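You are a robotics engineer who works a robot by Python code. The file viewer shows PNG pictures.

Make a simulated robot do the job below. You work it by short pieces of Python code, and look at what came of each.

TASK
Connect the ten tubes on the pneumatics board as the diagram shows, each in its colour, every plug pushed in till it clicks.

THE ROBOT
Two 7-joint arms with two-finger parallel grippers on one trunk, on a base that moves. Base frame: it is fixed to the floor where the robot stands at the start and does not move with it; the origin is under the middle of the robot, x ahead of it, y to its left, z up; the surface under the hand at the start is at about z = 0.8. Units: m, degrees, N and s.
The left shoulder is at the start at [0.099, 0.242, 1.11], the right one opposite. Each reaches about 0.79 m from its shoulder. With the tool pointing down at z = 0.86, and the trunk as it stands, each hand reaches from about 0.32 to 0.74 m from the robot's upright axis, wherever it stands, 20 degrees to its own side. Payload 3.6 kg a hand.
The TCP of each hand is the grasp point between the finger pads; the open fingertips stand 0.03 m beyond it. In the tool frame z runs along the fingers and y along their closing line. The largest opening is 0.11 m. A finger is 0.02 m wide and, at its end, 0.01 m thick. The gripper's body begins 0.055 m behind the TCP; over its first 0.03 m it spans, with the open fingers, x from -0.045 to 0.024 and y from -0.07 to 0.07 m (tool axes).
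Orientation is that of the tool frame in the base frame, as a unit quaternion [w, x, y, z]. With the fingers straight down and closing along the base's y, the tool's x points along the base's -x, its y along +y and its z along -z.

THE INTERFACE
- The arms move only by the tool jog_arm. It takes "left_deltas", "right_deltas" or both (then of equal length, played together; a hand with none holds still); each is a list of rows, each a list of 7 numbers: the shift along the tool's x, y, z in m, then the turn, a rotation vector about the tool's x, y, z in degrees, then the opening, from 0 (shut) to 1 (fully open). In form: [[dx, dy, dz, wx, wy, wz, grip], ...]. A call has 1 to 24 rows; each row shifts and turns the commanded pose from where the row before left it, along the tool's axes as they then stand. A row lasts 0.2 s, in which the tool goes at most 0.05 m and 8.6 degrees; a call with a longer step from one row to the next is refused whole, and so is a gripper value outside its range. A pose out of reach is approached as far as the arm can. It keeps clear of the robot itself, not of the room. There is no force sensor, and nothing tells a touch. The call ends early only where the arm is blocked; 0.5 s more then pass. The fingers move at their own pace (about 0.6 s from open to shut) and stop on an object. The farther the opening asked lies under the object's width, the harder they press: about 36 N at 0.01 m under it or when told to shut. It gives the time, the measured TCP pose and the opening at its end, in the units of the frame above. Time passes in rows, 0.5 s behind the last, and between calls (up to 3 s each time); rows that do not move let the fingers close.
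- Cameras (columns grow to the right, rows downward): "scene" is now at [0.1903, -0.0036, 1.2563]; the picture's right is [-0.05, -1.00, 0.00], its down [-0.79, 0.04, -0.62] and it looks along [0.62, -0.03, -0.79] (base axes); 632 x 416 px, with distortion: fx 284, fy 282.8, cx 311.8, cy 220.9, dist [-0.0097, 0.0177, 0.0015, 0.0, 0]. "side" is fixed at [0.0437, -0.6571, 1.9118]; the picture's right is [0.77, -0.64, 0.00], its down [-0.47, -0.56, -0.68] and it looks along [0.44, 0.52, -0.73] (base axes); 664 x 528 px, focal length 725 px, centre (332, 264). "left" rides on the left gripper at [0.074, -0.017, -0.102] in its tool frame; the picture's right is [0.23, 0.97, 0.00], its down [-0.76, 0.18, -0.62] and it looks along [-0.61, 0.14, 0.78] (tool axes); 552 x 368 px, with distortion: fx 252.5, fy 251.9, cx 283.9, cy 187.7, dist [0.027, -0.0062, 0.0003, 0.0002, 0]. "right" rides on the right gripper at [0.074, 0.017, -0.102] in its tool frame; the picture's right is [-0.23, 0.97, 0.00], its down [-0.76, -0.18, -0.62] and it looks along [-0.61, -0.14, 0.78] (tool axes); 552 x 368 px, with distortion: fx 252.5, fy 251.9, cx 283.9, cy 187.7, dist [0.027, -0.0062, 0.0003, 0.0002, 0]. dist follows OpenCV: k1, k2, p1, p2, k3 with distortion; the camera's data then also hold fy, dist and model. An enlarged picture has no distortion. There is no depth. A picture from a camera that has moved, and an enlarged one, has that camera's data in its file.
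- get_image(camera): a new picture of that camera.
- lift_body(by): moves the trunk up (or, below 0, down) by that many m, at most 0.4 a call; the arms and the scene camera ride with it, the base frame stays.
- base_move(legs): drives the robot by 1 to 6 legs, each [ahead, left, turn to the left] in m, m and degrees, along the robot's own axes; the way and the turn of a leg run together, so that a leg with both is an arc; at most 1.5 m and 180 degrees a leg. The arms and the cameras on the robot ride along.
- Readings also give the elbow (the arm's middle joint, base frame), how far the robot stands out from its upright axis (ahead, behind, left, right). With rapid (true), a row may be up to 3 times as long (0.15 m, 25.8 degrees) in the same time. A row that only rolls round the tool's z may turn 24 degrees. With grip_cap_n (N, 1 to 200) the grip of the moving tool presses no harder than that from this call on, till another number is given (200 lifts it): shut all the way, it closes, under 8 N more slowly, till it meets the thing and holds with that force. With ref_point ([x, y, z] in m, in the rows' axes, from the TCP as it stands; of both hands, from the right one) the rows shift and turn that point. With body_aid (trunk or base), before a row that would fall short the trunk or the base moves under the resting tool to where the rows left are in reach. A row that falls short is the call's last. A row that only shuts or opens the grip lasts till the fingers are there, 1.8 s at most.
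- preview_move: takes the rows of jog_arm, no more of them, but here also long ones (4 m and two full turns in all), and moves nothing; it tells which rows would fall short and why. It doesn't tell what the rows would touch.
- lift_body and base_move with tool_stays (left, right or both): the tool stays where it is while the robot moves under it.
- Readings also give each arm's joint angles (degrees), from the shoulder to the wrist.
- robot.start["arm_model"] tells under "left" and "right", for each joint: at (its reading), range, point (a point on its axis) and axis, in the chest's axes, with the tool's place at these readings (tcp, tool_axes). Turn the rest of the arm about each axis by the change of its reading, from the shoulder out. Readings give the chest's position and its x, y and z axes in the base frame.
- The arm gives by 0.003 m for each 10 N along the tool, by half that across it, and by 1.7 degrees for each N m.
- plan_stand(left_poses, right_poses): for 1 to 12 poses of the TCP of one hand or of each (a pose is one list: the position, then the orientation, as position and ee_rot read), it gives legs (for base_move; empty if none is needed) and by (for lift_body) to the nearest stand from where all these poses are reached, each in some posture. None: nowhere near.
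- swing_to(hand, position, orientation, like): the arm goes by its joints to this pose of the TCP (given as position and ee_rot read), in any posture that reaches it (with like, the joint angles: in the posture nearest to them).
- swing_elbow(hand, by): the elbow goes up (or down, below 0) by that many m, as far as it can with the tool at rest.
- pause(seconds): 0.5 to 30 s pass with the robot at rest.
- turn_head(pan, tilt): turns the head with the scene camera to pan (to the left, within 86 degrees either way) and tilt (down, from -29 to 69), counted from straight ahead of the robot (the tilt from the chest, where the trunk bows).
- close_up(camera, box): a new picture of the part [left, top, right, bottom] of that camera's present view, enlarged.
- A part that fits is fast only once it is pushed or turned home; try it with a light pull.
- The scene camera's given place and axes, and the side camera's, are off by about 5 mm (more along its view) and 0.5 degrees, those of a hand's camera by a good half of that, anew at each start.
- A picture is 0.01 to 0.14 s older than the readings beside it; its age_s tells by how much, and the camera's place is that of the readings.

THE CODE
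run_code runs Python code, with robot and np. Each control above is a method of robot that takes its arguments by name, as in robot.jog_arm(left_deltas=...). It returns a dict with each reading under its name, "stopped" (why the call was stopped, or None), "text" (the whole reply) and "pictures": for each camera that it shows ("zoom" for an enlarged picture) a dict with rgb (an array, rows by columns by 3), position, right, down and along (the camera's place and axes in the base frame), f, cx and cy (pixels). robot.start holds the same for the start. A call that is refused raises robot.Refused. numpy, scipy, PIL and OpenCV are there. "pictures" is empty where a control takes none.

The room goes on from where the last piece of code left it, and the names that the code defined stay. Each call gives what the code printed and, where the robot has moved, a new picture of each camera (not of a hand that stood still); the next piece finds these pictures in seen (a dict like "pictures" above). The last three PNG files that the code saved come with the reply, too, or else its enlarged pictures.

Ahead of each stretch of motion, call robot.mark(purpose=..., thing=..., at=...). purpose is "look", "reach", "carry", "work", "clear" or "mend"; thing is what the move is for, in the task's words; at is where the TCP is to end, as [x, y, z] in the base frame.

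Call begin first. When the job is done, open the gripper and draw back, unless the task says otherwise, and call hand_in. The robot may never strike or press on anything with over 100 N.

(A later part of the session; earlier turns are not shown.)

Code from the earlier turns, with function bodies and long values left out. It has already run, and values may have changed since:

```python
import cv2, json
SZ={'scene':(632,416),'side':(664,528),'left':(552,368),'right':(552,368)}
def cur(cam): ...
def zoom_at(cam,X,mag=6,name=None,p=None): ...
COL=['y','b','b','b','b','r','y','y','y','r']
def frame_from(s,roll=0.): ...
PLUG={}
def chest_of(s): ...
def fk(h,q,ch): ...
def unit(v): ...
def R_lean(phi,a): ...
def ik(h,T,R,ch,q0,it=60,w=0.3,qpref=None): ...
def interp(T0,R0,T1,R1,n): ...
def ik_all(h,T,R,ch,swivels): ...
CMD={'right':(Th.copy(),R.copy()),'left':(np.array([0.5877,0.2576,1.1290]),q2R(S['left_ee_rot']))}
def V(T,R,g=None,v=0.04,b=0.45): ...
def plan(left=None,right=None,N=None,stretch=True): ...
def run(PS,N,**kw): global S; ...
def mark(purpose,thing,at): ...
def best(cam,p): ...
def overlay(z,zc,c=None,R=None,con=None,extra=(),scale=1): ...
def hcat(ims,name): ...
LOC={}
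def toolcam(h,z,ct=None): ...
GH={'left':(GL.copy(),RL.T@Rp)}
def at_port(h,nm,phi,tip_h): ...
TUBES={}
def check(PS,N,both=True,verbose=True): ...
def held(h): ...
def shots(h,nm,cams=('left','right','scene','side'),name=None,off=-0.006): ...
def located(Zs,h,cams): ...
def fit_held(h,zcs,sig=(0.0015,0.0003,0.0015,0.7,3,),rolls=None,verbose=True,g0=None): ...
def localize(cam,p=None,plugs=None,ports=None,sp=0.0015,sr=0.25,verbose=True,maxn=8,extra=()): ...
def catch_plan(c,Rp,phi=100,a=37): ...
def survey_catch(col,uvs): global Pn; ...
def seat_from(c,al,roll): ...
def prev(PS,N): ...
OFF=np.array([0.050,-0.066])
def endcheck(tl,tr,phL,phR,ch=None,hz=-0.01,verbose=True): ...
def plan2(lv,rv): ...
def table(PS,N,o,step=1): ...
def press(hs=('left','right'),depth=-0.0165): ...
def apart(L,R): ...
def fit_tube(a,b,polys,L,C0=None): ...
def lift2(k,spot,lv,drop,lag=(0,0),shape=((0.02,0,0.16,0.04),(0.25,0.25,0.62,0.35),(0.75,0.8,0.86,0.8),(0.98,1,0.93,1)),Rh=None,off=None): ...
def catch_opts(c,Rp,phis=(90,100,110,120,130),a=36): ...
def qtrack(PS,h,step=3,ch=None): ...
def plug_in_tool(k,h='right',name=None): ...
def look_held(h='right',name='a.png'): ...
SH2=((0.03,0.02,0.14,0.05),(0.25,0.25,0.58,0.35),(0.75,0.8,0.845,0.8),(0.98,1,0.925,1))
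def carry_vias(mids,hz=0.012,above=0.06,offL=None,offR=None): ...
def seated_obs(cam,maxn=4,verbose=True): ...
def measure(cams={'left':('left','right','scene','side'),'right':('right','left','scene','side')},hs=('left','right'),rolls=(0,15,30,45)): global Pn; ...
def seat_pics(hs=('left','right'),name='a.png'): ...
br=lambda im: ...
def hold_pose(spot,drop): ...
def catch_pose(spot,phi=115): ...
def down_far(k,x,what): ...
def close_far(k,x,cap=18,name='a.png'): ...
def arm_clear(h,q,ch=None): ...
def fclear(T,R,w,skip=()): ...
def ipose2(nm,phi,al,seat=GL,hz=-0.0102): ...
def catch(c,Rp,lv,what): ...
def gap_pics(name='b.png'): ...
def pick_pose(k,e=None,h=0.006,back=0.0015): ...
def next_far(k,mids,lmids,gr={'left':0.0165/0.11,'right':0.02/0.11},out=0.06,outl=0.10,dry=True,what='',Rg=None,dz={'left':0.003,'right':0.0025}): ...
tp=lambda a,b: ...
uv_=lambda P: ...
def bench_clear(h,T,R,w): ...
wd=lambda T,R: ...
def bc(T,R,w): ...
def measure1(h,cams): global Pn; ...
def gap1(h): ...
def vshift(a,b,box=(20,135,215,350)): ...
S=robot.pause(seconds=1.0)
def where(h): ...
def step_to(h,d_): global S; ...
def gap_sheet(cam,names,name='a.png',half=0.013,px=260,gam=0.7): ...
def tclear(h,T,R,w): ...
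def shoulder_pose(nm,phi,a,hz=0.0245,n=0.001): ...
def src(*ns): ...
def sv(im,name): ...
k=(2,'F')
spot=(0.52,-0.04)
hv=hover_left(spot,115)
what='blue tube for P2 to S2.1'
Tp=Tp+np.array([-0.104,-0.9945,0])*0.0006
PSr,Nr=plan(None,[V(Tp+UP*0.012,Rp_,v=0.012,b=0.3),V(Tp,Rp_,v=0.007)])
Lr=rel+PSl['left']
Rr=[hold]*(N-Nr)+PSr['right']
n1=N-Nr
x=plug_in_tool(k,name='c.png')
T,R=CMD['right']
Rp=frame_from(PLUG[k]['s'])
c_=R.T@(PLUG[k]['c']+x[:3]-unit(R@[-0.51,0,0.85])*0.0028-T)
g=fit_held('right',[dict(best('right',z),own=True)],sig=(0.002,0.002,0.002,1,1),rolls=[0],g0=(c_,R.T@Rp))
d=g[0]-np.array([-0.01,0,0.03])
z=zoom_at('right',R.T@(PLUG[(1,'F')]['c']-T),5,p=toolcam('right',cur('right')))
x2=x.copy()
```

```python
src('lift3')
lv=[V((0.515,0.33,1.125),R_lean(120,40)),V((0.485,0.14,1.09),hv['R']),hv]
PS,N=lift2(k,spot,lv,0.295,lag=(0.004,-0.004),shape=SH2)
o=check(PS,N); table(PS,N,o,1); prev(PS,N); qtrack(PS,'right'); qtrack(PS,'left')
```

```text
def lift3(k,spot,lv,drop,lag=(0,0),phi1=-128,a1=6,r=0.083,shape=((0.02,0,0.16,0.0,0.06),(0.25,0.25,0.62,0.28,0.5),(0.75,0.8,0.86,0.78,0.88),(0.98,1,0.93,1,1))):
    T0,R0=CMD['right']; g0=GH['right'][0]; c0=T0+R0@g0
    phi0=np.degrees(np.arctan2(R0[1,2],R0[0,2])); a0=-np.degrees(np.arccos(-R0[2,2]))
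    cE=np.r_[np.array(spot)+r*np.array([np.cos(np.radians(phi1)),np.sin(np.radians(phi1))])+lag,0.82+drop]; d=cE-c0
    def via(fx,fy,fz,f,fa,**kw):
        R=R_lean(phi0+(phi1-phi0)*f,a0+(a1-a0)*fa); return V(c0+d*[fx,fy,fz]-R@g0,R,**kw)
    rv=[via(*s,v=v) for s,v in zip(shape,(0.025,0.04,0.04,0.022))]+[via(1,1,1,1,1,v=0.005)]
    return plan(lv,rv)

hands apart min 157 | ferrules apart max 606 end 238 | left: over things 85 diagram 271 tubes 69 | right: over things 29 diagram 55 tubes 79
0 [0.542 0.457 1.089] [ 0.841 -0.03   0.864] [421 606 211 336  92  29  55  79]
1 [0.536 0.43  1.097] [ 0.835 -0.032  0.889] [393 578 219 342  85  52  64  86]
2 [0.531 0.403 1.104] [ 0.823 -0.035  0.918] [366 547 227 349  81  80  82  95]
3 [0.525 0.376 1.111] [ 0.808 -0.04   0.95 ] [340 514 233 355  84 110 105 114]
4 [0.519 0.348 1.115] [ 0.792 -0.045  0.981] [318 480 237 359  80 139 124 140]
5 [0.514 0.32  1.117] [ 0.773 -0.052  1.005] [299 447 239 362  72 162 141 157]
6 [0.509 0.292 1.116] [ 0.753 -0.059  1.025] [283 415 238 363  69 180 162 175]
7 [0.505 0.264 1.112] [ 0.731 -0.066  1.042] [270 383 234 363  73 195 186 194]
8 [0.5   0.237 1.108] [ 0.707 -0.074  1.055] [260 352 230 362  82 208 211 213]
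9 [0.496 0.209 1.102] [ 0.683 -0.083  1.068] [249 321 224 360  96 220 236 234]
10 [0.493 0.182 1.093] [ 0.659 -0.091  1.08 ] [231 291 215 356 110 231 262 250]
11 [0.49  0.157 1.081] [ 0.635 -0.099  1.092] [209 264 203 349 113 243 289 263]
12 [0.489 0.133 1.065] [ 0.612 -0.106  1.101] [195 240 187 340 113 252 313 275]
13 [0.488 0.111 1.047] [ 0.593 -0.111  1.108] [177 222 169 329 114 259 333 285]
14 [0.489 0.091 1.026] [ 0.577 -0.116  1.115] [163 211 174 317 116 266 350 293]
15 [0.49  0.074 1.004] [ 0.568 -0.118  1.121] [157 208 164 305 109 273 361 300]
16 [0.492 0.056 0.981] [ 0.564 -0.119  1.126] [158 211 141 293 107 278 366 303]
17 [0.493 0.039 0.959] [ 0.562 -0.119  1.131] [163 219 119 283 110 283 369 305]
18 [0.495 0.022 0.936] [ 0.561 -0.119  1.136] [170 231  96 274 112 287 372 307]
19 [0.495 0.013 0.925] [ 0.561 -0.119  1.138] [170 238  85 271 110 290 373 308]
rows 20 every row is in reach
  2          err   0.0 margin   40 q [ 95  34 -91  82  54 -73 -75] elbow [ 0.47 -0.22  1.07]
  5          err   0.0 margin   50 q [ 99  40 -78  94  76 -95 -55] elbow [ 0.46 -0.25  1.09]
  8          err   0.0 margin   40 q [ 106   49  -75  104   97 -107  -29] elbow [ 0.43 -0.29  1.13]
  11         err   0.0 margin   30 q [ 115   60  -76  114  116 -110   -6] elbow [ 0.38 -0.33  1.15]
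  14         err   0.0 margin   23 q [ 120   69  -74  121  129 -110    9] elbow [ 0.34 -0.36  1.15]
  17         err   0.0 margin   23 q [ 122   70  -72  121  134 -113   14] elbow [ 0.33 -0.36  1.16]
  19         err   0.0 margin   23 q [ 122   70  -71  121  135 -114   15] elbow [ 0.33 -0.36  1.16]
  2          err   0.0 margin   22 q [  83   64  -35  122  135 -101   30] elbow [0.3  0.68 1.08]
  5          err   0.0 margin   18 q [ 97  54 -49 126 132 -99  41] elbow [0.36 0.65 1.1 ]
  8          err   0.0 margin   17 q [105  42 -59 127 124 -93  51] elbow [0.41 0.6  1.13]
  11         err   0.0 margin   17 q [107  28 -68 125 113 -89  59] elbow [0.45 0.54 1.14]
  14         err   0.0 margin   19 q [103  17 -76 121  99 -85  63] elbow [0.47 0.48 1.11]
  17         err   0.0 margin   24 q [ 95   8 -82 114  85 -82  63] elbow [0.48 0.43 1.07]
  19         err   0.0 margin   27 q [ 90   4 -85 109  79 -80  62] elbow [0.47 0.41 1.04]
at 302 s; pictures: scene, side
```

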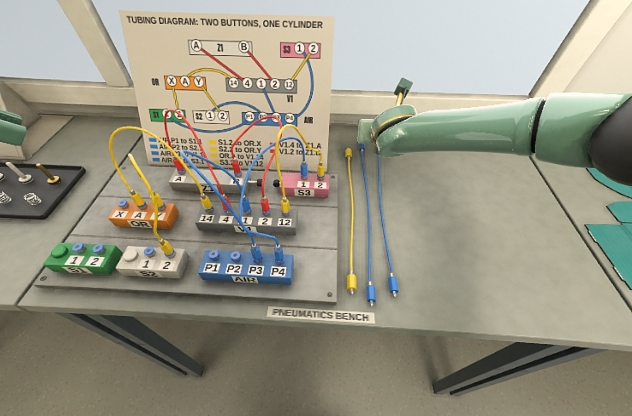

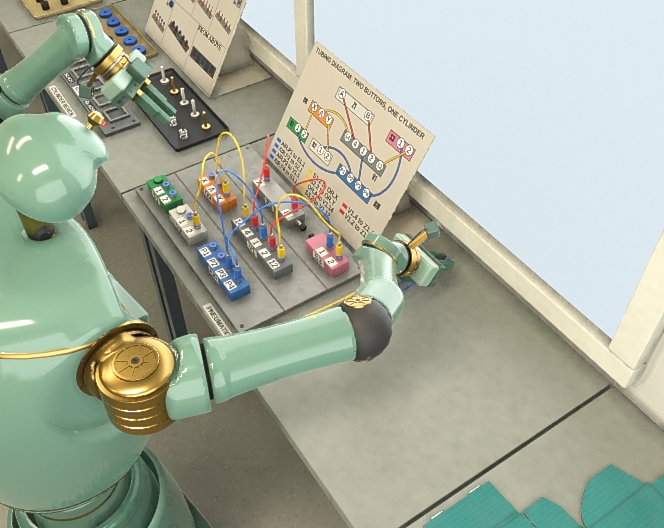

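```python
mark('carry',what,PS['right'][-1][0]); run(PS,N)
```

```text
rows 20 t 307.4
left: at [0.4916, 0.0131, 0.9258] off [-3.6 -0.   0.8] mm 0.31 deg w 0.0403 q [ 74   0 -72 110  78 -98  59] elbow [0.4483, 0.3863, 0.9664]
right: at [0.5596, -0.1185, 1.1374] off [-1.   0.3 -0.5] mm 0.07 deg w 0.0136 q [ 148   70 -102  121  134 -101    7] elbow [0.3012, -0.3631, 1.1979]
at 307 s; pictures: scene, right, left, side
```

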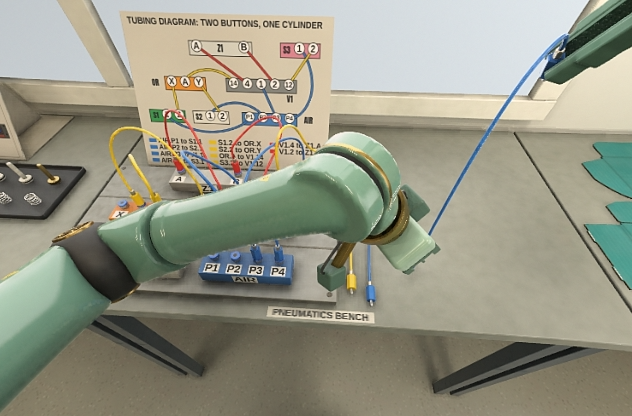

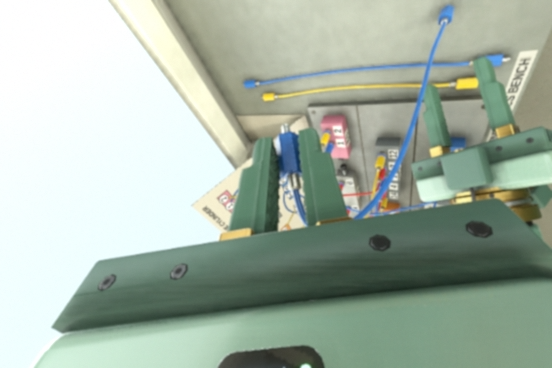

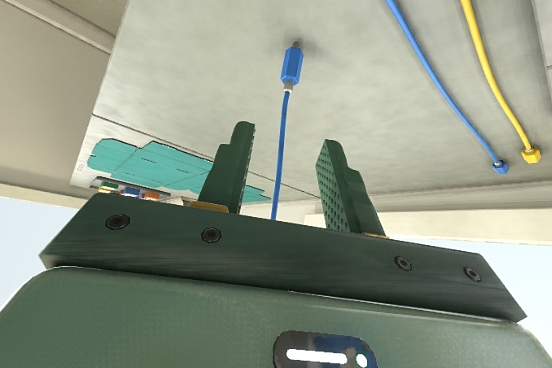

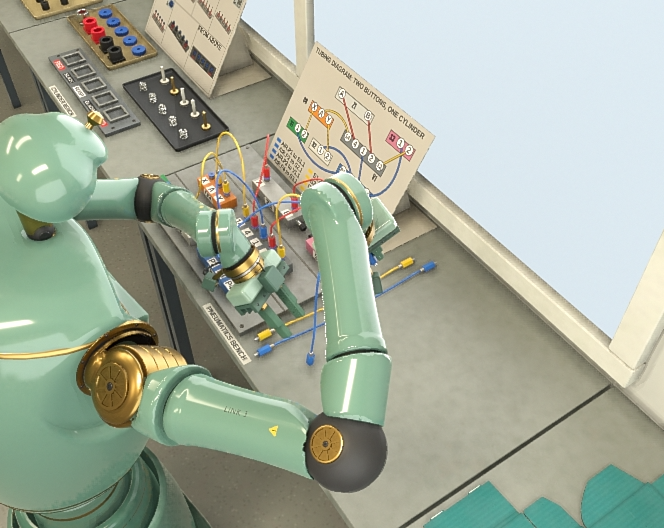

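```python
c,Rp=survey_catch(COL[2],{'left':(292,65),'right':(446,14),'side':(310,359)})
catch_opts(c,Rp,phis=(90,100,110,120,130))
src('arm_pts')
q=np.radians(S['left_joint angles']); print(arm_clear('left',q))
```

```text
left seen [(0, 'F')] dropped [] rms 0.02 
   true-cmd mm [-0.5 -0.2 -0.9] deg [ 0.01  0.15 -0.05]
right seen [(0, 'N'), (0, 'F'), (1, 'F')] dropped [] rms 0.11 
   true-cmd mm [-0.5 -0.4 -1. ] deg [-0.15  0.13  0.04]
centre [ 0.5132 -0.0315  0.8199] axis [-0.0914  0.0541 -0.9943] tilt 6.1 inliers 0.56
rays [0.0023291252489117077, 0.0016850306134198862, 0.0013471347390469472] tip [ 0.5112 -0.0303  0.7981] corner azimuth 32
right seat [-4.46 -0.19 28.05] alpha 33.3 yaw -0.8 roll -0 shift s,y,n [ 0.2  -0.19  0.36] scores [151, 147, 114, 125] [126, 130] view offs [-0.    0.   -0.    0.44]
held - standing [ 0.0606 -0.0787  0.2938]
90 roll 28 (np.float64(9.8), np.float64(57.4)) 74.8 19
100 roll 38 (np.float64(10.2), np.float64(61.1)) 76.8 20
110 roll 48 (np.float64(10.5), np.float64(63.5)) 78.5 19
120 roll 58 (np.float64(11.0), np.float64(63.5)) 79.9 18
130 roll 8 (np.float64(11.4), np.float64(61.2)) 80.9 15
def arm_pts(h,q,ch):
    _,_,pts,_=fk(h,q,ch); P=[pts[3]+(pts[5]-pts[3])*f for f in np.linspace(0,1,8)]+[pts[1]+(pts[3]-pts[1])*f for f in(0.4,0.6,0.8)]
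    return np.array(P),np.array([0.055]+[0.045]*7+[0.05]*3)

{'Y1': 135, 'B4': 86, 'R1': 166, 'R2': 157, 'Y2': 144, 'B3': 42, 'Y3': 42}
at 307 s; pictures: a.png, b.png
```

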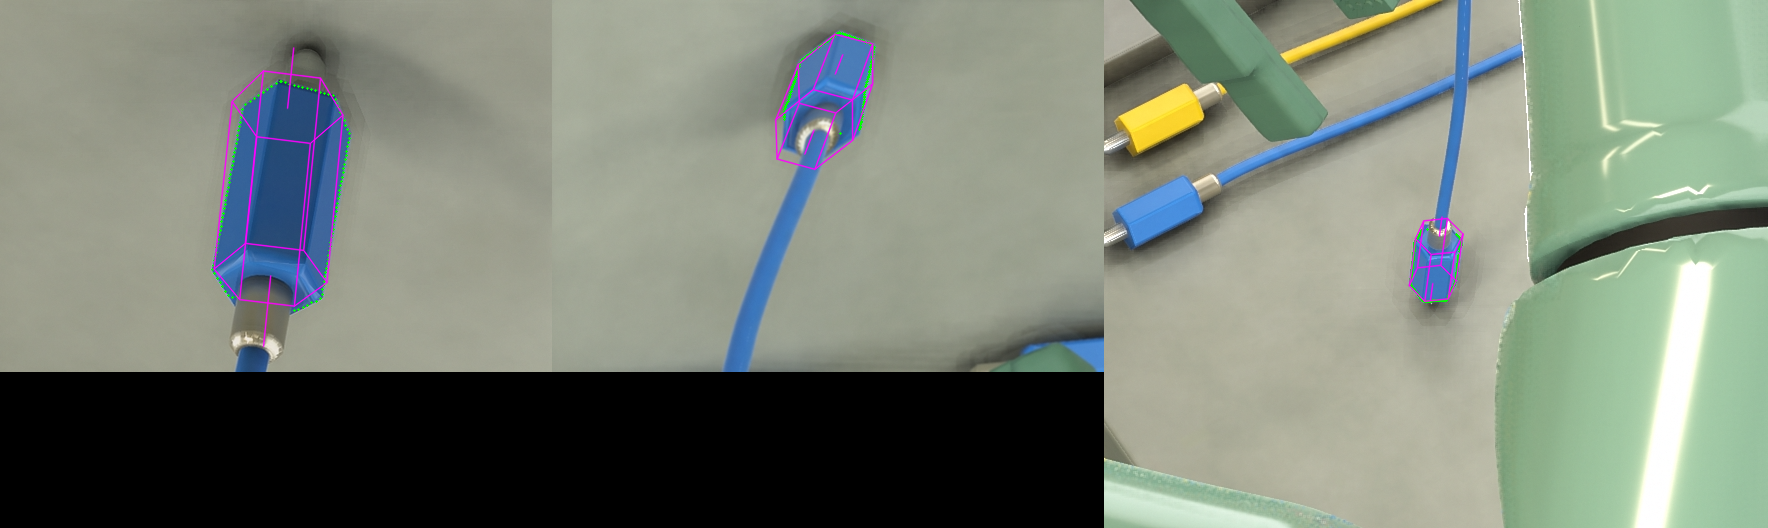

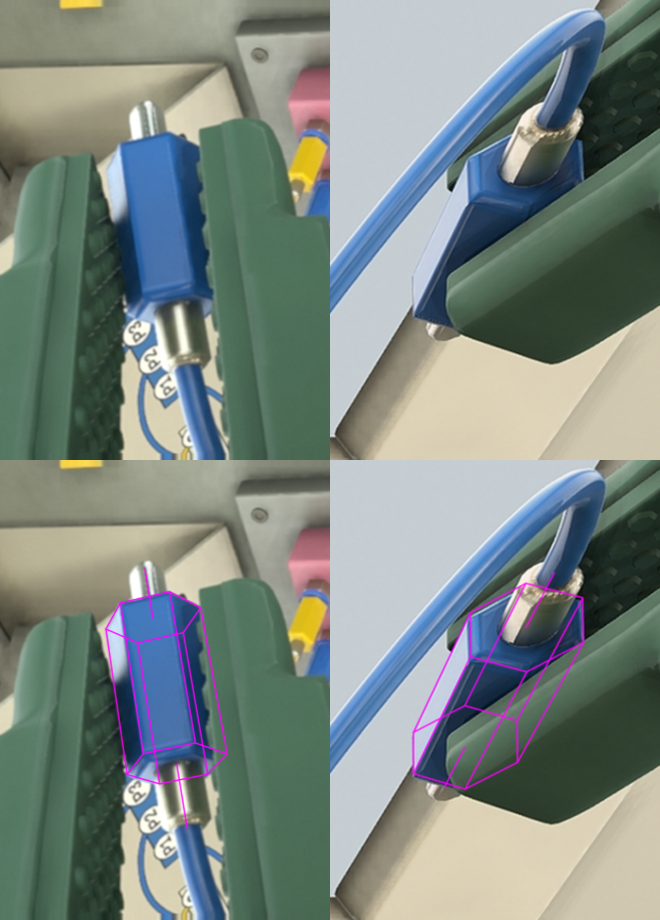

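```python
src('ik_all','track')
for phi in(105,115,125):
    lv=catch_plan(c,Rp,phi,36); PS,N=plan(lv); q=qtrack(PS,'left',step=20); print(phi,arm_clear('left',q))
    for s in ik_all('left',lv[-1]['T'],lv[-1]['R'],chest_of(S),range(-40,51,15)):
        if s[1][0]>0 and s[1][5]<0:
            _,_,pts,_=fk('left',s[1],chest_of(S)); a_=arm_clear('left',s[1]); print('    ',s[0],np.round(np.degrees(s[1])).astype(int),int(s[2]),np.round(pts[3],3),a_['B3'],a_['Y3'],a_['B4'])
```

```text
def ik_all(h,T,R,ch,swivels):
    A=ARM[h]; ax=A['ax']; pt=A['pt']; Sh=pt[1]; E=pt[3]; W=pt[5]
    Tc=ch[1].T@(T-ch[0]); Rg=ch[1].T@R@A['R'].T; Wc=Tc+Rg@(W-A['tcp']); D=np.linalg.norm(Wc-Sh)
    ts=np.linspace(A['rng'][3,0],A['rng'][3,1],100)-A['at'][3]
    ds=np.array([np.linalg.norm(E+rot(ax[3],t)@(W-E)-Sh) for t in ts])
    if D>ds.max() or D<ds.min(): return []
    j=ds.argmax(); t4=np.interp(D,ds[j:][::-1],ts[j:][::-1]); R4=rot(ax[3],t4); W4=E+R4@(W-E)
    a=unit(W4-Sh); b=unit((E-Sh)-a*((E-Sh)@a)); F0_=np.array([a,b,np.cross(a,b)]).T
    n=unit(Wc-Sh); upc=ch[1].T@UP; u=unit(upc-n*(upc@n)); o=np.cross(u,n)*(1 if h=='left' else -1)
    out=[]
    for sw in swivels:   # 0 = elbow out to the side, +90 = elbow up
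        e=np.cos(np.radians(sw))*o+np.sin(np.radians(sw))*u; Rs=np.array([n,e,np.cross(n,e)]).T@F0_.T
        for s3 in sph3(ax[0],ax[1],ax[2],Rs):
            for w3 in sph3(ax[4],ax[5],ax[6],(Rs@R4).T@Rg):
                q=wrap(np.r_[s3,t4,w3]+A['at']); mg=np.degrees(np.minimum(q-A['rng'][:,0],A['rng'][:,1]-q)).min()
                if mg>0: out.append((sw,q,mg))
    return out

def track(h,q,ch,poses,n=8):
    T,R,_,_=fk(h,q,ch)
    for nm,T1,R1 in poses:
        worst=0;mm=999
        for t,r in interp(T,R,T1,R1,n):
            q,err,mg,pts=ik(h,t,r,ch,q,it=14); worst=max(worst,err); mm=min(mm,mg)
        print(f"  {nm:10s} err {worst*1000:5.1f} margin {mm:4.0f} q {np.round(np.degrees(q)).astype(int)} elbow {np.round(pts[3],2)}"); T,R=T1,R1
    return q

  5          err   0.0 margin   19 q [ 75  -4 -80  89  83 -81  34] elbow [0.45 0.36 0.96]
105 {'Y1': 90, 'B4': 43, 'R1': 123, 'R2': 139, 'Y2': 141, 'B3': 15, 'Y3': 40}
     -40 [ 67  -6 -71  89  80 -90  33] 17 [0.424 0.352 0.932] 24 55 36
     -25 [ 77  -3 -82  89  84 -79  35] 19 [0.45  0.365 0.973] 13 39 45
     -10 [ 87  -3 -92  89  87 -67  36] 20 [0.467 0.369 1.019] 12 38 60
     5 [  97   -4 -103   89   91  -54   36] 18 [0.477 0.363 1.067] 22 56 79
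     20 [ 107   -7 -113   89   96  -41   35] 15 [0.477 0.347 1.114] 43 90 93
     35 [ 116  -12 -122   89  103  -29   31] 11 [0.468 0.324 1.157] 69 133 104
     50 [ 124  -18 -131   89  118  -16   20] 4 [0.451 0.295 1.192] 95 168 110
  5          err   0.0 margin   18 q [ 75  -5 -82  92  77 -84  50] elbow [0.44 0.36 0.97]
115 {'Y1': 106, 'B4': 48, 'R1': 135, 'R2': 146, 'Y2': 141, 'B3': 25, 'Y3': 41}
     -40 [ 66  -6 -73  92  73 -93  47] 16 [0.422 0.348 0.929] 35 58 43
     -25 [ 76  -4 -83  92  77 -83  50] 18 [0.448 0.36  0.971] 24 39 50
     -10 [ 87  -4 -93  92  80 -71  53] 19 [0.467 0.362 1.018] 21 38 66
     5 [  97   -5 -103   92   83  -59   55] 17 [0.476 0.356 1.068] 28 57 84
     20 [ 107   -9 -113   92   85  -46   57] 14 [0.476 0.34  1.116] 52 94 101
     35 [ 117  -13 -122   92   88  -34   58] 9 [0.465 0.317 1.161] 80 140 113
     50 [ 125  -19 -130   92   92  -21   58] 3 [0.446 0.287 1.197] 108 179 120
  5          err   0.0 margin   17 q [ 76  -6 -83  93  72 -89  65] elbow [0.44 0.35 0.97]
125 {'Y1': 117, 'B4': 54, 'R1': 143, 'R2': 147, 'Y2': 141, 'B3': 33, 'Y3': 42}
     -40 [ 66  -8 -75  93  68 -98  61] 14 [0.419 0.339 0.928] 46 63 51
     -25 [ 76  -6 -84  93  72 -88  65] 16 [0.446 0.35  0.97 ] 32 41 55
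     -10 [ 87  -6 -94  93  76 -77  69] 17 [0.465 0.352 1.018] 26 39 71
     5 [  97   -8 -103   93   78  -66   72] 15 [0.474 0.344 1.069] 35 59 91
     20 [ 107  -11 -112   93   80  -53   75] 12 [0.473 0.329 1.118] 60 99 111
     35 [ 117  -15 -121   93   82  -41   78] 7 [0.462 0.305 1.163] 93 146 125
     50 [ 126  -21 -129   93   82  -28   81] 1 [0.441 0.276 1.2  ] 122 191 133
at 307 s; pictures: none, as the robot has not moved
```

```python
catch(c+np.array([0.0006,0.0,0.0003]),Rp,catch_plan(c+np.array([0.0006,0.0,0.0003]),Rp,110,36),what)
print(arm_clear('left',np.radians(S['left_joint angles'])))
```

```text
rows 6 t 309.0
left: at [0.5104, -0.0179, 0.8423] off [-0.3  0.8  0.6] mm 0.27 deg w 0.028 q [ 69  -5 -75  91  77 -89  41] elbow [0.4295, 0.3558, 0.9405]
left seat [-1.01 -1.24 24.56] alpha 35.7 yaw -1.5 roll 52 shift s,y,n [-1.11 -1.24  0.44] scores [59] [115] view offs [-0.  0.]
rows 1 t 309.7
left: at [0.5094, -0.0196, 0.8424] off [-0.4  0.  -0.5] mm 0.27 deg w 0.0136 q [ 69  -5 -75  91  77 -89  41] elbow [0.4295, 0.3558, 0.9405]
grip None 310.0
left: at [0.5095, -0.0195, 0.8424] off [-1.2 -0.8  0.7] mm 0.27 deg w 0.0136 q [ 69  -5 -75  91  77 -89  41] elbow [0.4295, 0.3558, 0.9405]
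left seat [-0.8  -0.06 23.78] alpha 36.0 yaw 0.4 roll -5 shift s,y,n [-1.62 -0.06 -0.18] scores [61, 50, 56, 61] [111] view offs [-0.  0.]
{'Y1': 104, 'B4': 41, 'R1': 131, 'R2': 147, 'Y2': 148, 'B3': 27, 'Y3': 50}
at 310 s; pictures: scene, left, side, a.png
```

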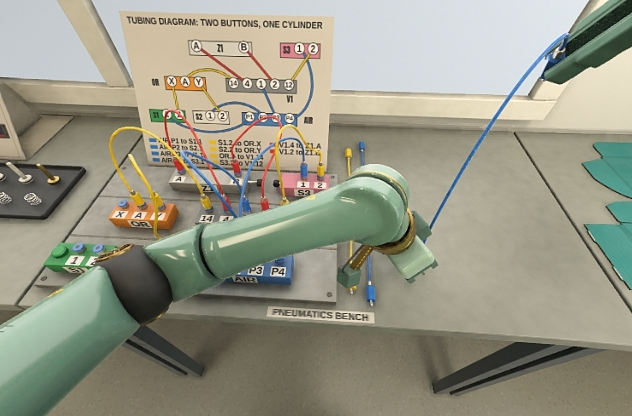

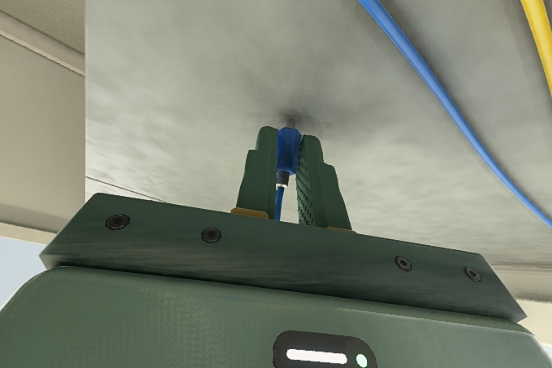

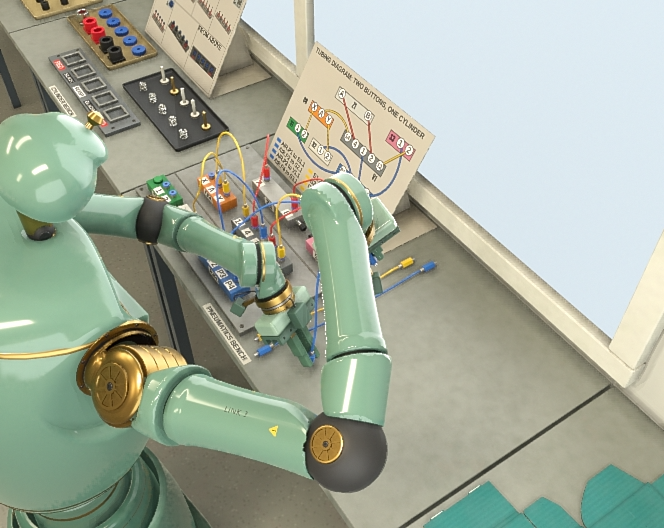

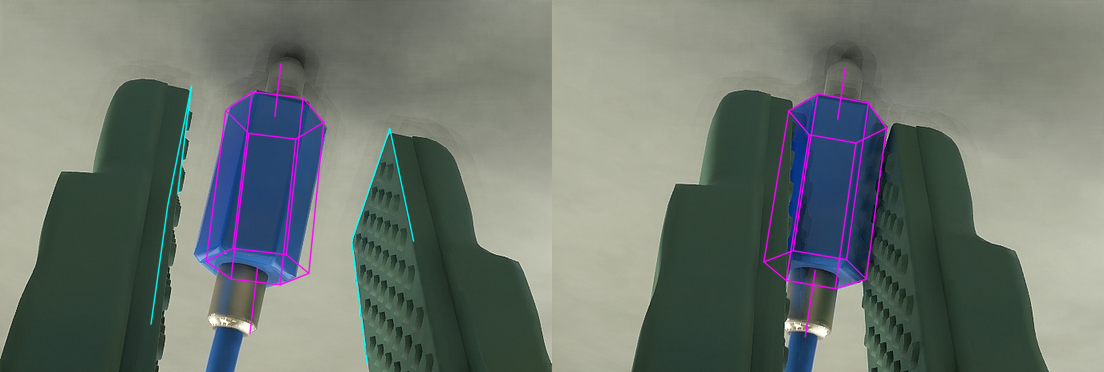

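```python
localize('left',maxn=3); localize('right',maxn=5); localize('scene',maxn=1,verbose=False); Pn={c_:cur(c_) for c_ in SZ}
Zs=shots('left','P4',cams=('left','right','side'),off=0)
for cams in(['left'],['left','side'],['left','right','side']):
    g=fit_held('left',located(Zs,'left',cams),rolls=[0,-15])
    s_=g[1][:,0]; print('corner along axis',(np.array([0.01,0,0.03])-g[0])@s_*1000)
shots('left','P4',cams=('left','right','side'),name='b.png',off=0)
z=zoom_at('side',held('left')[0],6); sv(cv2.resize(br(z['rgb'])[164:364,232:432],None,fx=4,fy=4,interpolation=cv2.INTER_CUBIC),'c.png')
```

```text
left seen [] dropped [] rms 0 
   true-cmd mm [0. 0. 0.] deg [-0.  0.  0.]
right seen [(0, 'F'), (1, 'F')] dropped [] rms 0.18 
   true-cmd mm [ 0.   0.  -0.1] deg [-0.02 -0.01  0.02]
left seat [-0.69 -0.11 23.52] alpha 36.3 yaw 0.3 roll -4 shift s,y,n [-0.15 -0.11 -0.24] scores [58, 58] [110] view offs [-0. -0.]
corner along axis 11.559467252981271
left seat [-1.    0.01 24.19] alpha 37.3 yaw 0.7 roll -6 shift s,y,n [0.21 0.01 0.4 ] scores [126, 126] [106, 106] view offs [ 0.    0.   -0.19  1.38]
corner along axis 11.28562652274009
left seat [-1.31  0.05 24.93] alpha 37.0 yaw 0.9 roll -7 shift s,y,n [0.63 0.05 1.08] scores [204, 204] [100, 123, 107] view offs [ 0.01  0.    1.24 -0.95 -0.67  0.83]
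corner along axis 10.851274657956974
at 310 s; pictures: b.png, c.png
```

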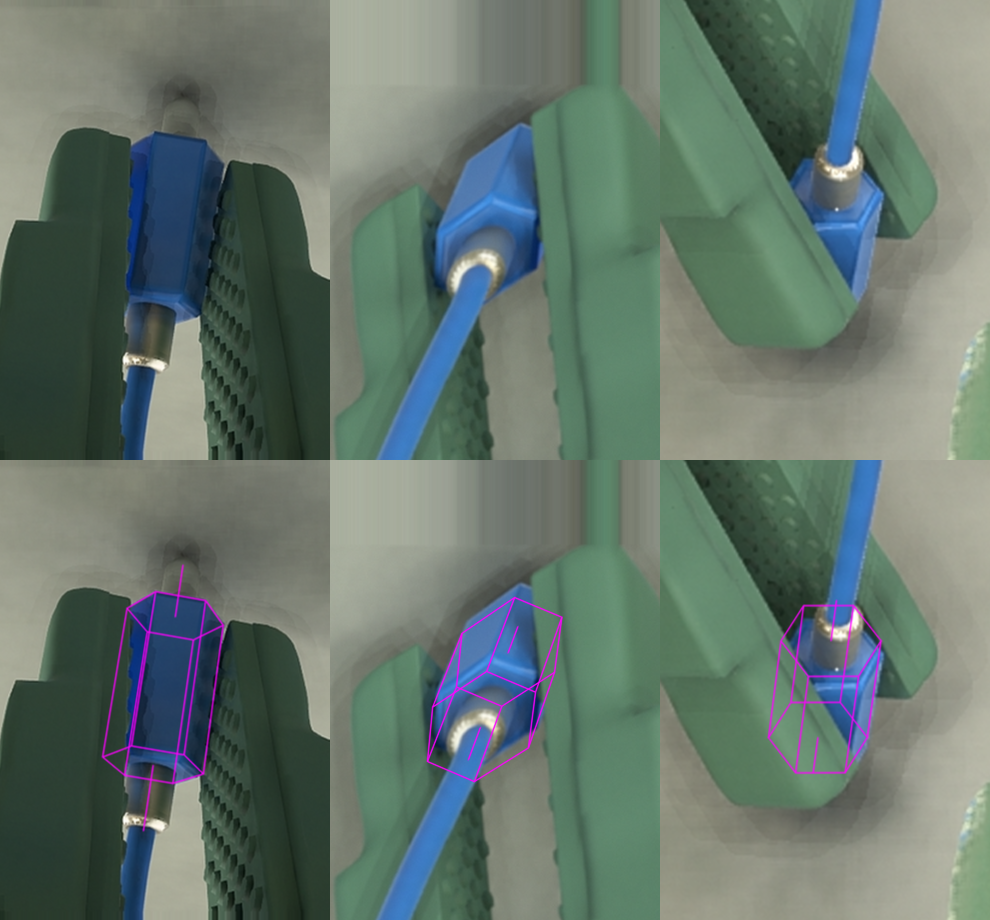

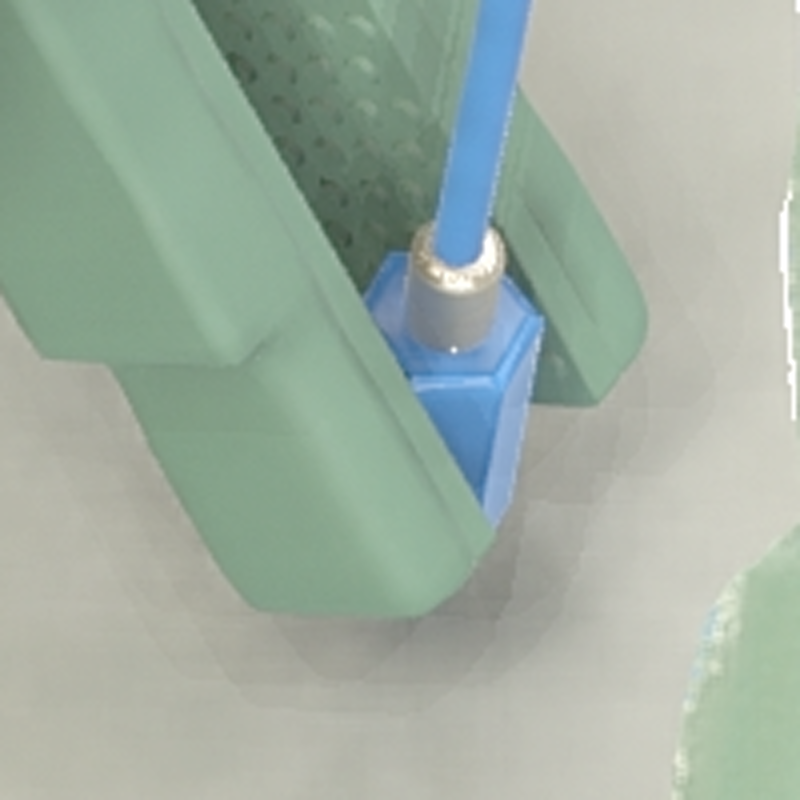

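```python
GH['left']=seat_from([-0.001,0,0.0242],36.6,-5); LOC['left']['d']=np.zeros(6)
TGT={'left':'S2.1','right':'P2'}
for pl in(105,115,125,135):
    for pr in(185,195,203):
        endcheck('S2.1','P2',pl,pr)
for pr in(180,185,190,195,200,205):
    T,R=at_port('right','P2',pr,-0.0115); print('R',pr,fclear(T,R,0.0137),fclear(T,R,0.019),tclear('right',T,R,0.014))
for pl in(105,115,125,135):
    T,R=at_port('left','S2.1',pl,-0.0115); print('L',pl,fclear(T,R,0.0137),fclear(T,R,0.019),tclear('left',T,R,0.014), round(wd(T,R),3))
print(np.round(TUBES['B3'][:22],3)); print(np.round(TUBES['B4'][:14],3))
```

```text
105 185 apart 78 | left floor 2 diag 246 tubes 22 | right floor 3 tubes 6 margins 28 18
105 195 apart 84 | left floor 2 diag 246 tubes 22 | right floor 3 tubes 5 margins 28 22
105 203 apart 91 | left floor 2 diag 246 tubes 22 | right floor 3 tubes 3 margins 28 26
115 185 apart 67 | left floor 2 diag 248 tubes 19 | right floor 3 tubes 6 margins 23 18
115 195 apart 74 | left floor 2 diag 248 tubes 19 | right floor 3 tubes 5 margins 23 22
115 203 apart 80 | left floor 2 diag 248 tubes 19 | right floor 3 tubes 3 margins 23 26
125 185 apart 56 | left floor 2 diag 250 tubes 16 | right floor 3 tubes 6 margins 18 18
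125 195 apart 62 | left floor 2 diag 250 tubes 16 | right floor 3 tubes 5 margins 18 22
125 203 apart 69 | left floor 2 diag 250 tubes 16 | right floor 3 tubes 3 margins 18 26
135 185 apart 45 | left floor 2 diag 252 tubes 13 | right floor 3 tubes 6 margins 13 18
135 195 apart 51 | left floor 2 diag 252 tubes 13 | right floor 3 tubes 5 margins 13 22
135 203 apart 58 | left floor 2 diag 252 tubes 13 | right floor 3 tubes 3 margins 13 26
R 180 [np.float64(7.8), np.float64(10.1), np.float64(12.3)] [np.float64(5.5), np.float64(7.5), np.float64(9.8)] {'B4': 25, 'B3': 18}
R 185 [np.float64(6.8), np.float64(9.1), np.float64(11.1)] [np.float64(4.3), np.float64(6.5), np.float64(8.5)] {'B4': 23, 'B3': 16}
R 190 [np.float64(5.7), np.float64(8.2), np.float64(9.9)] [np.float64(3.2), np.float64(5.6), np.float64(7.3)] {'B4': 22, 'B3': 14}
R 195 [np.float64(4.6), np.float64(7.1), np.float64(8.4)] [np.float64(2.0), np.float64(4.5), np.float64(5.8)] {'B4': 20, 'B3': 12}
R 200 [np.float64(3.3), np.float64(5.8), np.float64(6.7)] [np.float64(0.6), np.float64(3.1), np.float64(4.1)] {'B4': 17, 'B3': 9}
R 205 [np.float64(1.7), np.float64(4.2), np.float64(4.7)] [np.float64(-0.8), np.float64(1.6), np.float64(2.1)] {'B4': 14, 'B3': 7}
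L 105 [np.float64(13.2), np.float64(20.8), np.float64(28.4)] [np.float64(13.3), np.float64(20.9), np.float64(28.4)] {} 0.372
L 115 [np.float64(10.6), np.float64(18.7), np.float64(26.2)] [np.float64(10.6), np.float64(18.7), np.float64(26.2)] {} 0.35
L 125 [np.float64(8.1), np.float64(16.6), np.float64(24.0)] [np.float64(7.4), np.float64(16.1), np.float64(23.6)] {} 0.328
L 135 [np.float64(6.7), np.float64(15.0), np.float64(21.6)] [np.float64(5.0), np.float64(13.8), np.float64(21.1)] {} 0.308
[[0.517 0.231 0.862]
 [0.517 0.231 0.872]
 [0.517 0.231 0.884]
 [0.517 0.231 0.891]
 [0.517 0.231 0.898]
 [0.517 0.231 0.904]
 [0.518 0.232 0.911]
 [0.519 0.234 0.918]
 [0.52  0.236 0.924]
 [0.521 0.238 0.931]
 [0.521 0.241 0.937]
 [0.522 0.243 0.943]
 [0.523 0.246 0.949]
 [0.524 0.249 0.955]
 [0.525 0.252 0.962]
 [0.526 0.254 0.968]
 [0.526 0.257 0.974]
 [0.527 0.26  0.98 ]
 [0.529 0.263 0.986]
 [0.531 0.265 0.992]
 [0.533 0.269 0.998]
 [0.535 0.272 1.003]]
[[0.71  0.149 0.862]
 [0.71  0.149 0.872]
 [0.71  0.149 0.884]
 [0.71  0.149 0.891]
 [0.71  0.149 0.898]
 [0.71  0.15  0.904]
 [0.71  0.15  0.911]
 [0.709 0.152 0.918]
 [0.708 0.153 0.925]
 [0.706 0.155 0.931]
 [0.703 0.158 0.937]
 [0.7   0.161 0.942]
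 [0.696 0.164 0.946]
 [0.691 0.167 0.95 ]]
at 310 s; pictures: none, as the robot has not moved
```

```python
PHI={'left':115,'right':190}
mids=[((0.503,-0.005,0.95),(0.55,-0.13,1.125),0.15),((0.487,0.14,1.055),(0.52,-0.05,1.10),0.6),((0.492,0.33,1.055),(0.475,0.15,1.05),0.92)]
lv,rv=carry_vias(mids,offL=(-0.01,0.012),offR=(-0.035,0.003))
PS,N=plan2(lv,rv); o=check(PS,N); table(PS,N,o,1); prev(PS,N)
def armtrack(PS,h,step=2):
    ch=chest_of(S); q=np.radians(S[h+'_joint angles']); T,R,_,_=fk(h,q,ch); out=[]
    for i in list(range(step-1,len(PS[h])-1,step))+[len(PS[h])-1]:
        mm=999
        for t,r in interp(T,R,PS[h][i][0],PS[h][i][1],4): q,err,mg,pts=ik(h,t,r,ch,q,it=14); mm=min(mm,mg)
        T,R=PS[h][i][:2]; a_=arm_clear(h,q,ch); kk=min(a_,key=a_.get); out.append((i,int(mm),round(err*1000),kk,a_[kk]))
    print(h,out,np.round(np.degrees(q)).astype(int),np.round(pts[3],2))
armtrack(PS,'left'); armtrack(PS,'right')
print([round(wd(*p[:2]),2) for p in PS['left']])
```

```text
hands apart min 70 | ferrules apart max 282 end 144 | left: over things 18 diagram 238 tubes 19 | right: over things 25 diagram 272 tubes 9
0 [ 0.509 -0.016  0.861] [ 0.558 -0.121  1.135] [163 282  18 238  93 287 375 310]
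1 [ 0.507 -0.011  0.899] [ 0.555 -0.125  1.131] [144 245  57 257 103 283 379 312]
2 [0.504 0.001 0.936] [ 0.55  -0.123  1.126] [133 213  93 276 117 278 380 310]
3 [0.5   0.024 0.966] [ 0.544 -0.113  1.12 ] [126 190 124 293 115 273 378 300]
4 [0.497 0.053 0.992] [ 0.538 -0.098  1.115] [112 177 150 303 106 269 373 286]
5 [0.493 0.084 1.014] [ 0.532 -0.08   1.11 ] [105 171 172 313 105 264 369 271]
6 [0.491 0.118 1.033] [ 0.524 -0.058  1.103] [103 169 153 324 103 258 363 252]
7 [0.489 0.155 1.046] [ 0.516 -0.028  1.095] [102 169 166 335  87 251 355 228]
8 [0.489 0.193 1.053] [0.507 0.007 1.086] [100 168 174 342  76 242 348 201]
9 [0.489 0.229 1.055] [0.499 0.043 1.077] [ 97 166 176 346  54 233 344 174]
10 [0.49  0.263 1.054] [0.491 0.08  1.067] [ 93 163 175 348  33 224 342 152]
11 [0.492 0.298 1.05 ] [0.484 0.116 1.056] [ 90 162 171 347  25 175 343 132]
12 [0.496 0.331 1.041] [0.477 0.152 1.041] [ 88 160 162 342  39 161 344  97]
13 [0.501 0.362 1.025] [0.473 0.186 1.023] [ 85 159 146 333  29 143 342  65]
14 [0.509 0.391 1.002] [0.471 0.217 1.001] [ 83 158 123 318  28 121 336  40]
15 [0.515 0.416 0.977] [0.469 0.244 0.978] [ 81 158  98 302  41  98 329  31]
16 [0.52  0.432 0.952] [0.468 0.263 0.954] [ 80 158  73 287  41  74 322  29]
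17 [0.521 0.436 0.927] [0.467 0.267 0.929] [ 80 158  49 277  36  50 313  31]
18 [0.522 0.434 0.909] [0.473 0.266 0.911] [ 78 155  30 268  32  31 302  26]
19 [0.526 0.43  0.904] [0.485 0.265 0.906] [ 74 151  25 263  27  26 289  17]
20 [0.529 0.426 0.903] [0.497 0.264 0.905] [ 71 146  24 259  22  26 278  11]
21 [0.531 0.424 0.903] [0.502 0.264 0.905] [ 70 144  24 257  19  25 272   9]
rows 22 every row is in reach
left [(1, 18, 0, 'B3', 26), (3, 21, 0, 'B3', 56), (5, 27, 0, 'B3', 105), (7, 19, 0, 'B3', 149), (9, 13, 0, 'B3', 174), (11, 11, 0, 'B3', 192), (13, 11, 0, 'Y3', 188), (15, 14, 0, 'Y3', 179), (17, 18, 0, 'Y3', 168), (19, 20, 0, 'Y3', 153), (21, 21, 0, 'Y3', 145)] [ 67  75 -60 122 115 -68  -9] [0.25 0.7  1.06]
right [(1, 21, 0, 'Y1', 433), (3, 16, 0, 'Y1', 423), (5, 11, 0, 'Y1', 398), (7, 6, 0, 'Y1', 363), (9, 4, 0, 'Y1', 323), (11, 5, 0, 'B3', 270), (13, 10, 0, 'B3', 219), (15, 18, 0, 'B3', 174), (17, 15, 0, 'B3', 145), (19, 15, 0, 'B3', 120), (21, 18, 0, 'B3', 105)] [ 105   -3  -99  110   93 -110  146] [ 0.5  -0.02  1.11]
[np.float64(0.46), np.float64(0.44), np.float64(0.43), np.float64(0.41), np.float64(0.39), np.float64(0.37), np.float64(0.35), np.float64(0.33), np.float64(0.32), np.float64(0.31), np.float64(0.3), np.float64(0.3), np.float64(0.3), np.float64(0.3), np.float64(0.31), np.float64(0.33), np.float64(0.33), np.float64(0.34), np.float64(0.34), np.float64(0.34), np.float64(0.34), np.float64(0.35)]
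at 310 s; pictures: scene, side
```

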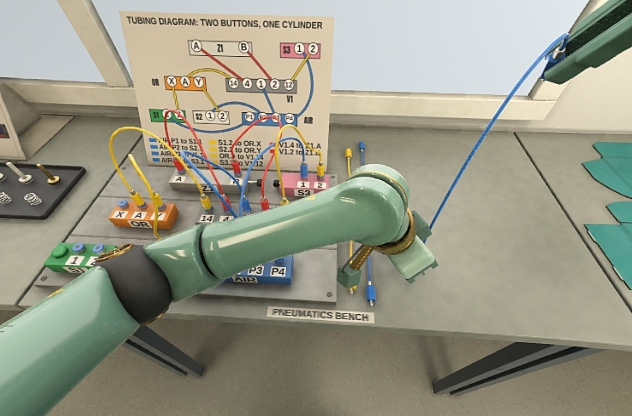

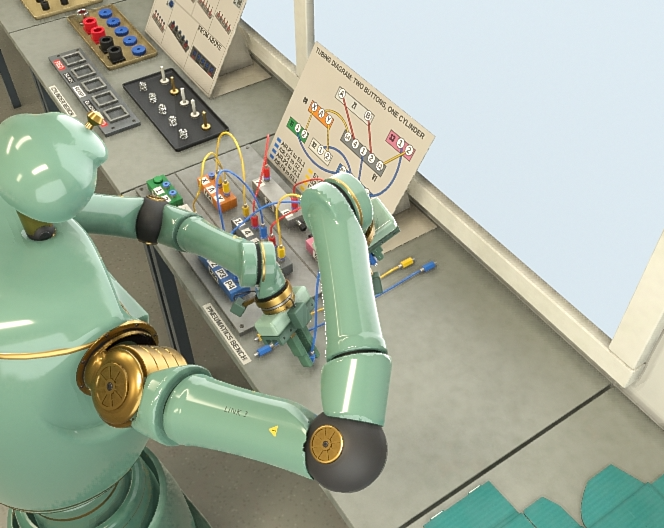

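```python
mids=[((0.503,-0.005,0.95),(0.558,-0.128,1.128),0.15),((0.49,0.14,1.06),(0.545,-0.05,1.11),0.6),((0.49,0.335,1.065),(0.487,0.16,1.065),0.92)]
lv,rv=carry_vias(mids,offL=(-0.01,0.012),offR=(-0.035,0.003))
PS,N=plan2(lv,rv); o=check(PS,N); prev(PS,N); armtrack(PS,'left'); armtrack(PS,'right')
assert o[:,0].min()>50 and o[:-4,[4,7]].min()>15
mark('carry',what,PS['right'][-1][0]); run(PS,N)
```

```text
hands apart min 70 | ferrules apart max 283 end 144 | left: over things 19 diagram 238 tubes 19 | right: over things 25 diagram 272 tubes 9
rows 22 every row is in reach
left [(1, 18, 0, 'B3', 26), (3, 21, 0, 'B3', 57), (5, 28, 0, 'B3', 107), (7, 19, 0, 'B3', 153), (9, 14, 0, 'B3', 181), (11, 12, 0, 'B3', 200), (13, 12, 0, 'Y3', 196), (15, 14, 0, 'Y3', 181), (17, 18, 0, 'Y3', 168), (19, 20, 0, 'Y3', 153), (21, 21, 0, 'Y3', 145)] [ 67  75 -60 122 115 -68  -9] [0.25 0.7  1.06]
right [(1, 22, 0, 'Y1', 432), (3, 19, 0, 'Y1', 419), (5, 15, 0, 'Y1', 394), (7, 11, 0, 'Y1', 357), (9, 9, 0, 'Y1', 317), (11, 10, 0, 'B3', 269), (13, 13, 0, 'B3', 219), (15, 20, 0, 'B3', 175), (17, 15, 0, 'B3', 146), (19, 15, 0, 'B3', 120), (21, 18, 0, 'B3', 105)] [ 105   -3  -99  110   93 -110  146] [ 0.5  -0.02  1.11]
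rows 22 t 314.9
left: at [0.5282, 0.424, 0.9061] off [-2.5  0.3  3.3] mm 0.49 deg w 0.0136 q [ 39  62 -22 122 114 -90   0] elbow [0.2418, 0.6737, 0.9787]
right: at [0.5026, 0.2652, 0.9059] off [0.3 1.7 1. ] mm 0.19 deg w 0.0136 q [ 130  -12 -117  110   94  -76  144] elbow [0.4579, 0.0209, 1.2343]
at 315 s; pictures: scene, right, left, side
```

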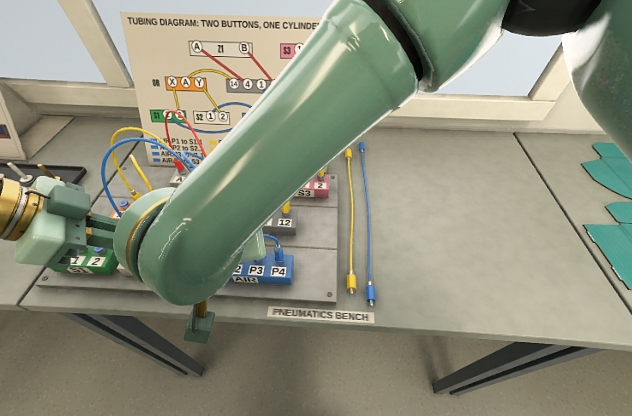

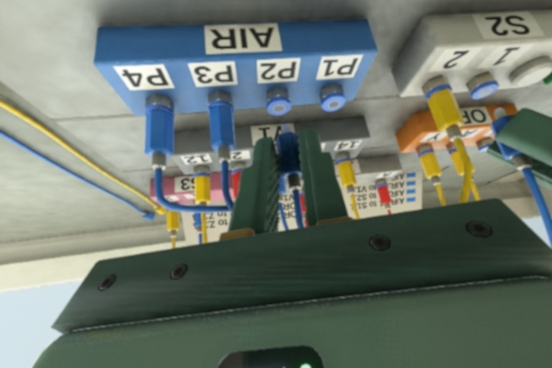

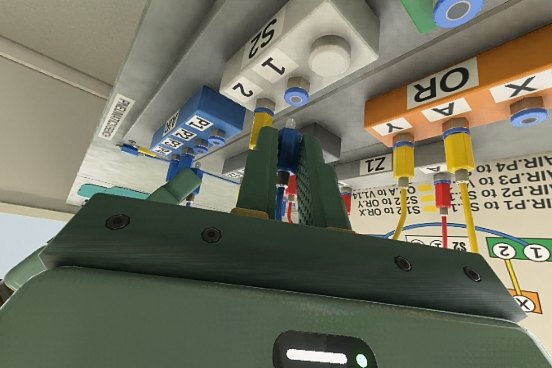

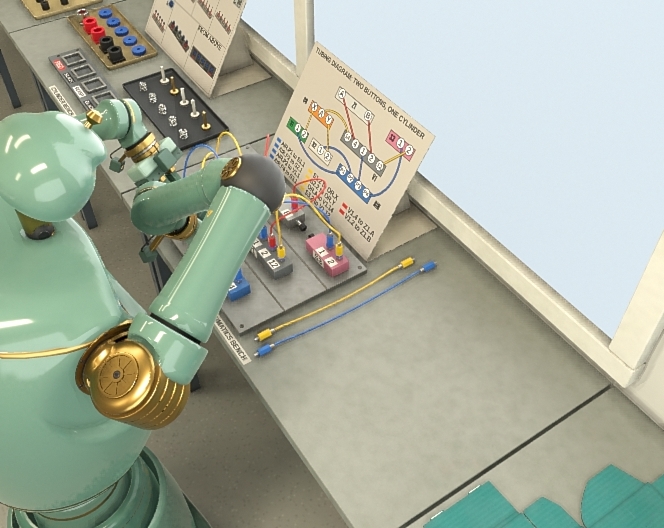

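```python
GH0=dict(GH)
measure(cams={'left':('left','right'),'right':('right','left')},rolls=(0,-15,15))
```

```text
OR.A [-0.8  2.2] 0.46
   OR.Y [-0.6  2.4] 0.87
   V1.4 [-1.1 -1.9] 0.43
   Z1.A [-0.3  3.1] 0.83
left seen ['S1.2', 'S2.1', 'OR.X', 'P1', 'P2', 'OR.Y*', 'Z1.A*'] dropped [] rms 0.24 
   true-cmd mm [-2.2  0.4  3. ] deg [ 0.38 -0.24 -0.03]
   S2.2 [11.8  1.5] 0.02
   V1.12 [ 1.9 -0.6] 0.82
   V1.14 [1.7 0.2] 0.9
   OR.Y [1.5 0.5] 0.93
   OR.A [1.3 0. ] 0.92
right seen ['P2', 'P1', 'S2.1', 'V1.12*', 'V1.14*', 'OR.Y*', 'OR.A*'] dropped [] rms 0.44 
   true-cmd mm [ 0.1  1.8 -0.3] deg [ 0.1   0.   -0.01]
left seat [-1.33  0.   24.4 ] alpha 37.1 yaw -0.2 roll -6 shift s,y,n [-0.04  0.    0.38] scores [139, 139, 115] [116, 120] view offs [ 0.    0.   -0.11 -0.06]
    left S2.1 tip - port mm [-2.   0.5 14.9] axis [-0.002  0.014 -1.   ]
right seat [-4.58 -0.19 28.18] alpha 33.4 yaw -0.7 roll -1 shift s,y,n [ 0.05 -0.19  0.17] scores [158, 157, 156] [126, 113] view offs [-0.    0.    0.03 -0.14]
    right P2 tip - port mm [ 0.2  2.  11.7] axis [-0.002  0.004 -1.   ]
at 315 s; pictures: a.png, b.png
```

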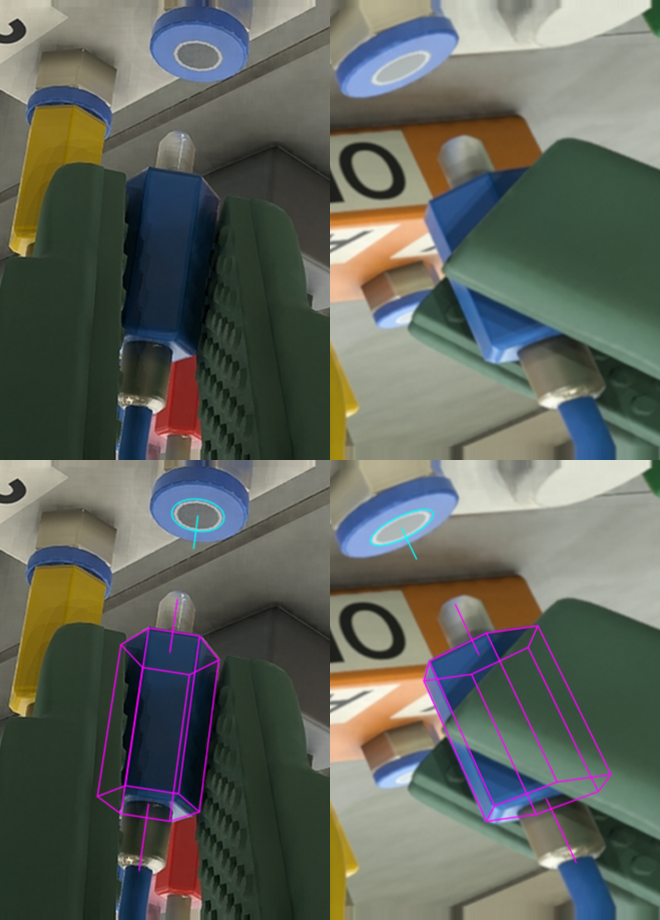

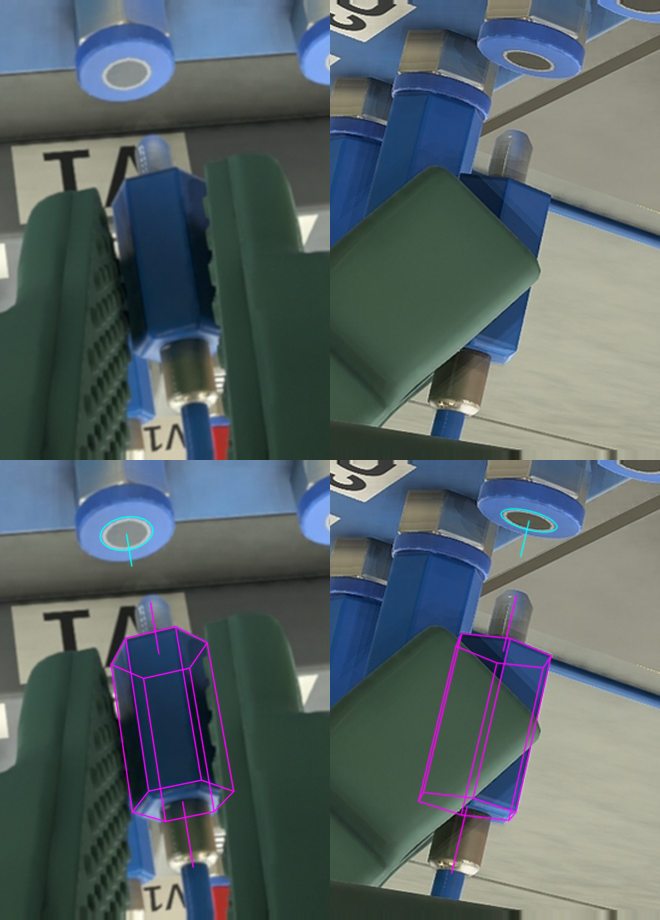

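```python
press(depth=-0.0175)
for h in('left','right'): where(h)
gap_pics('b.png')
```

```text
rows 5 t 316.7
left: at [0.5315, 0.4229, 0.8891] off [ 1.1 -1.3  1. ] mm 0.34 deg w 0.0135 q [ 36  60 -21 121 112 -89  -3] elbow [0.2439, 0.6683, 0.9659]
right: at [0.5039, 0.2631, 0.8925] off [ 1.8 -0.4  2. ] mm 0.39 deg w 0.0136 q [ 129  -12 -118  110   92  -76  145] elbow [0.4621, 0.0228, 1.226]
rows 5 t 317.9
left: at [0.5302, 0.4242, 0.8827] off [-0.2 -0.   9.6] mm 0.66 deg w 0.0135 q [ 33  60 -20 121 111 -87  -5] elbow [0.2379, 0.6663, 0.9596]
right: at [0.5013, 0.2631, 0.8828] off [-0.8 -0.4  7.3] mm 0.97 deg w 0.0133 q [ 125  -12 -118  109   90  -80  147] elbow [0.4715, 0.0203, 1.2095]
t 317.9 left tip [  0.2  -0.5 -10.1] cmd tip z -17.5 give 7.3 axis [ 0.008 -0.007 -1.   ]
t 317.9 right tip [-3.7 -1.4 -8. ] cmd tip z -17.5 give 9.4 axis [ 0.003  0.001 -1.   ]
at 318 s; pictures: scene, right, left, side, b.png
```

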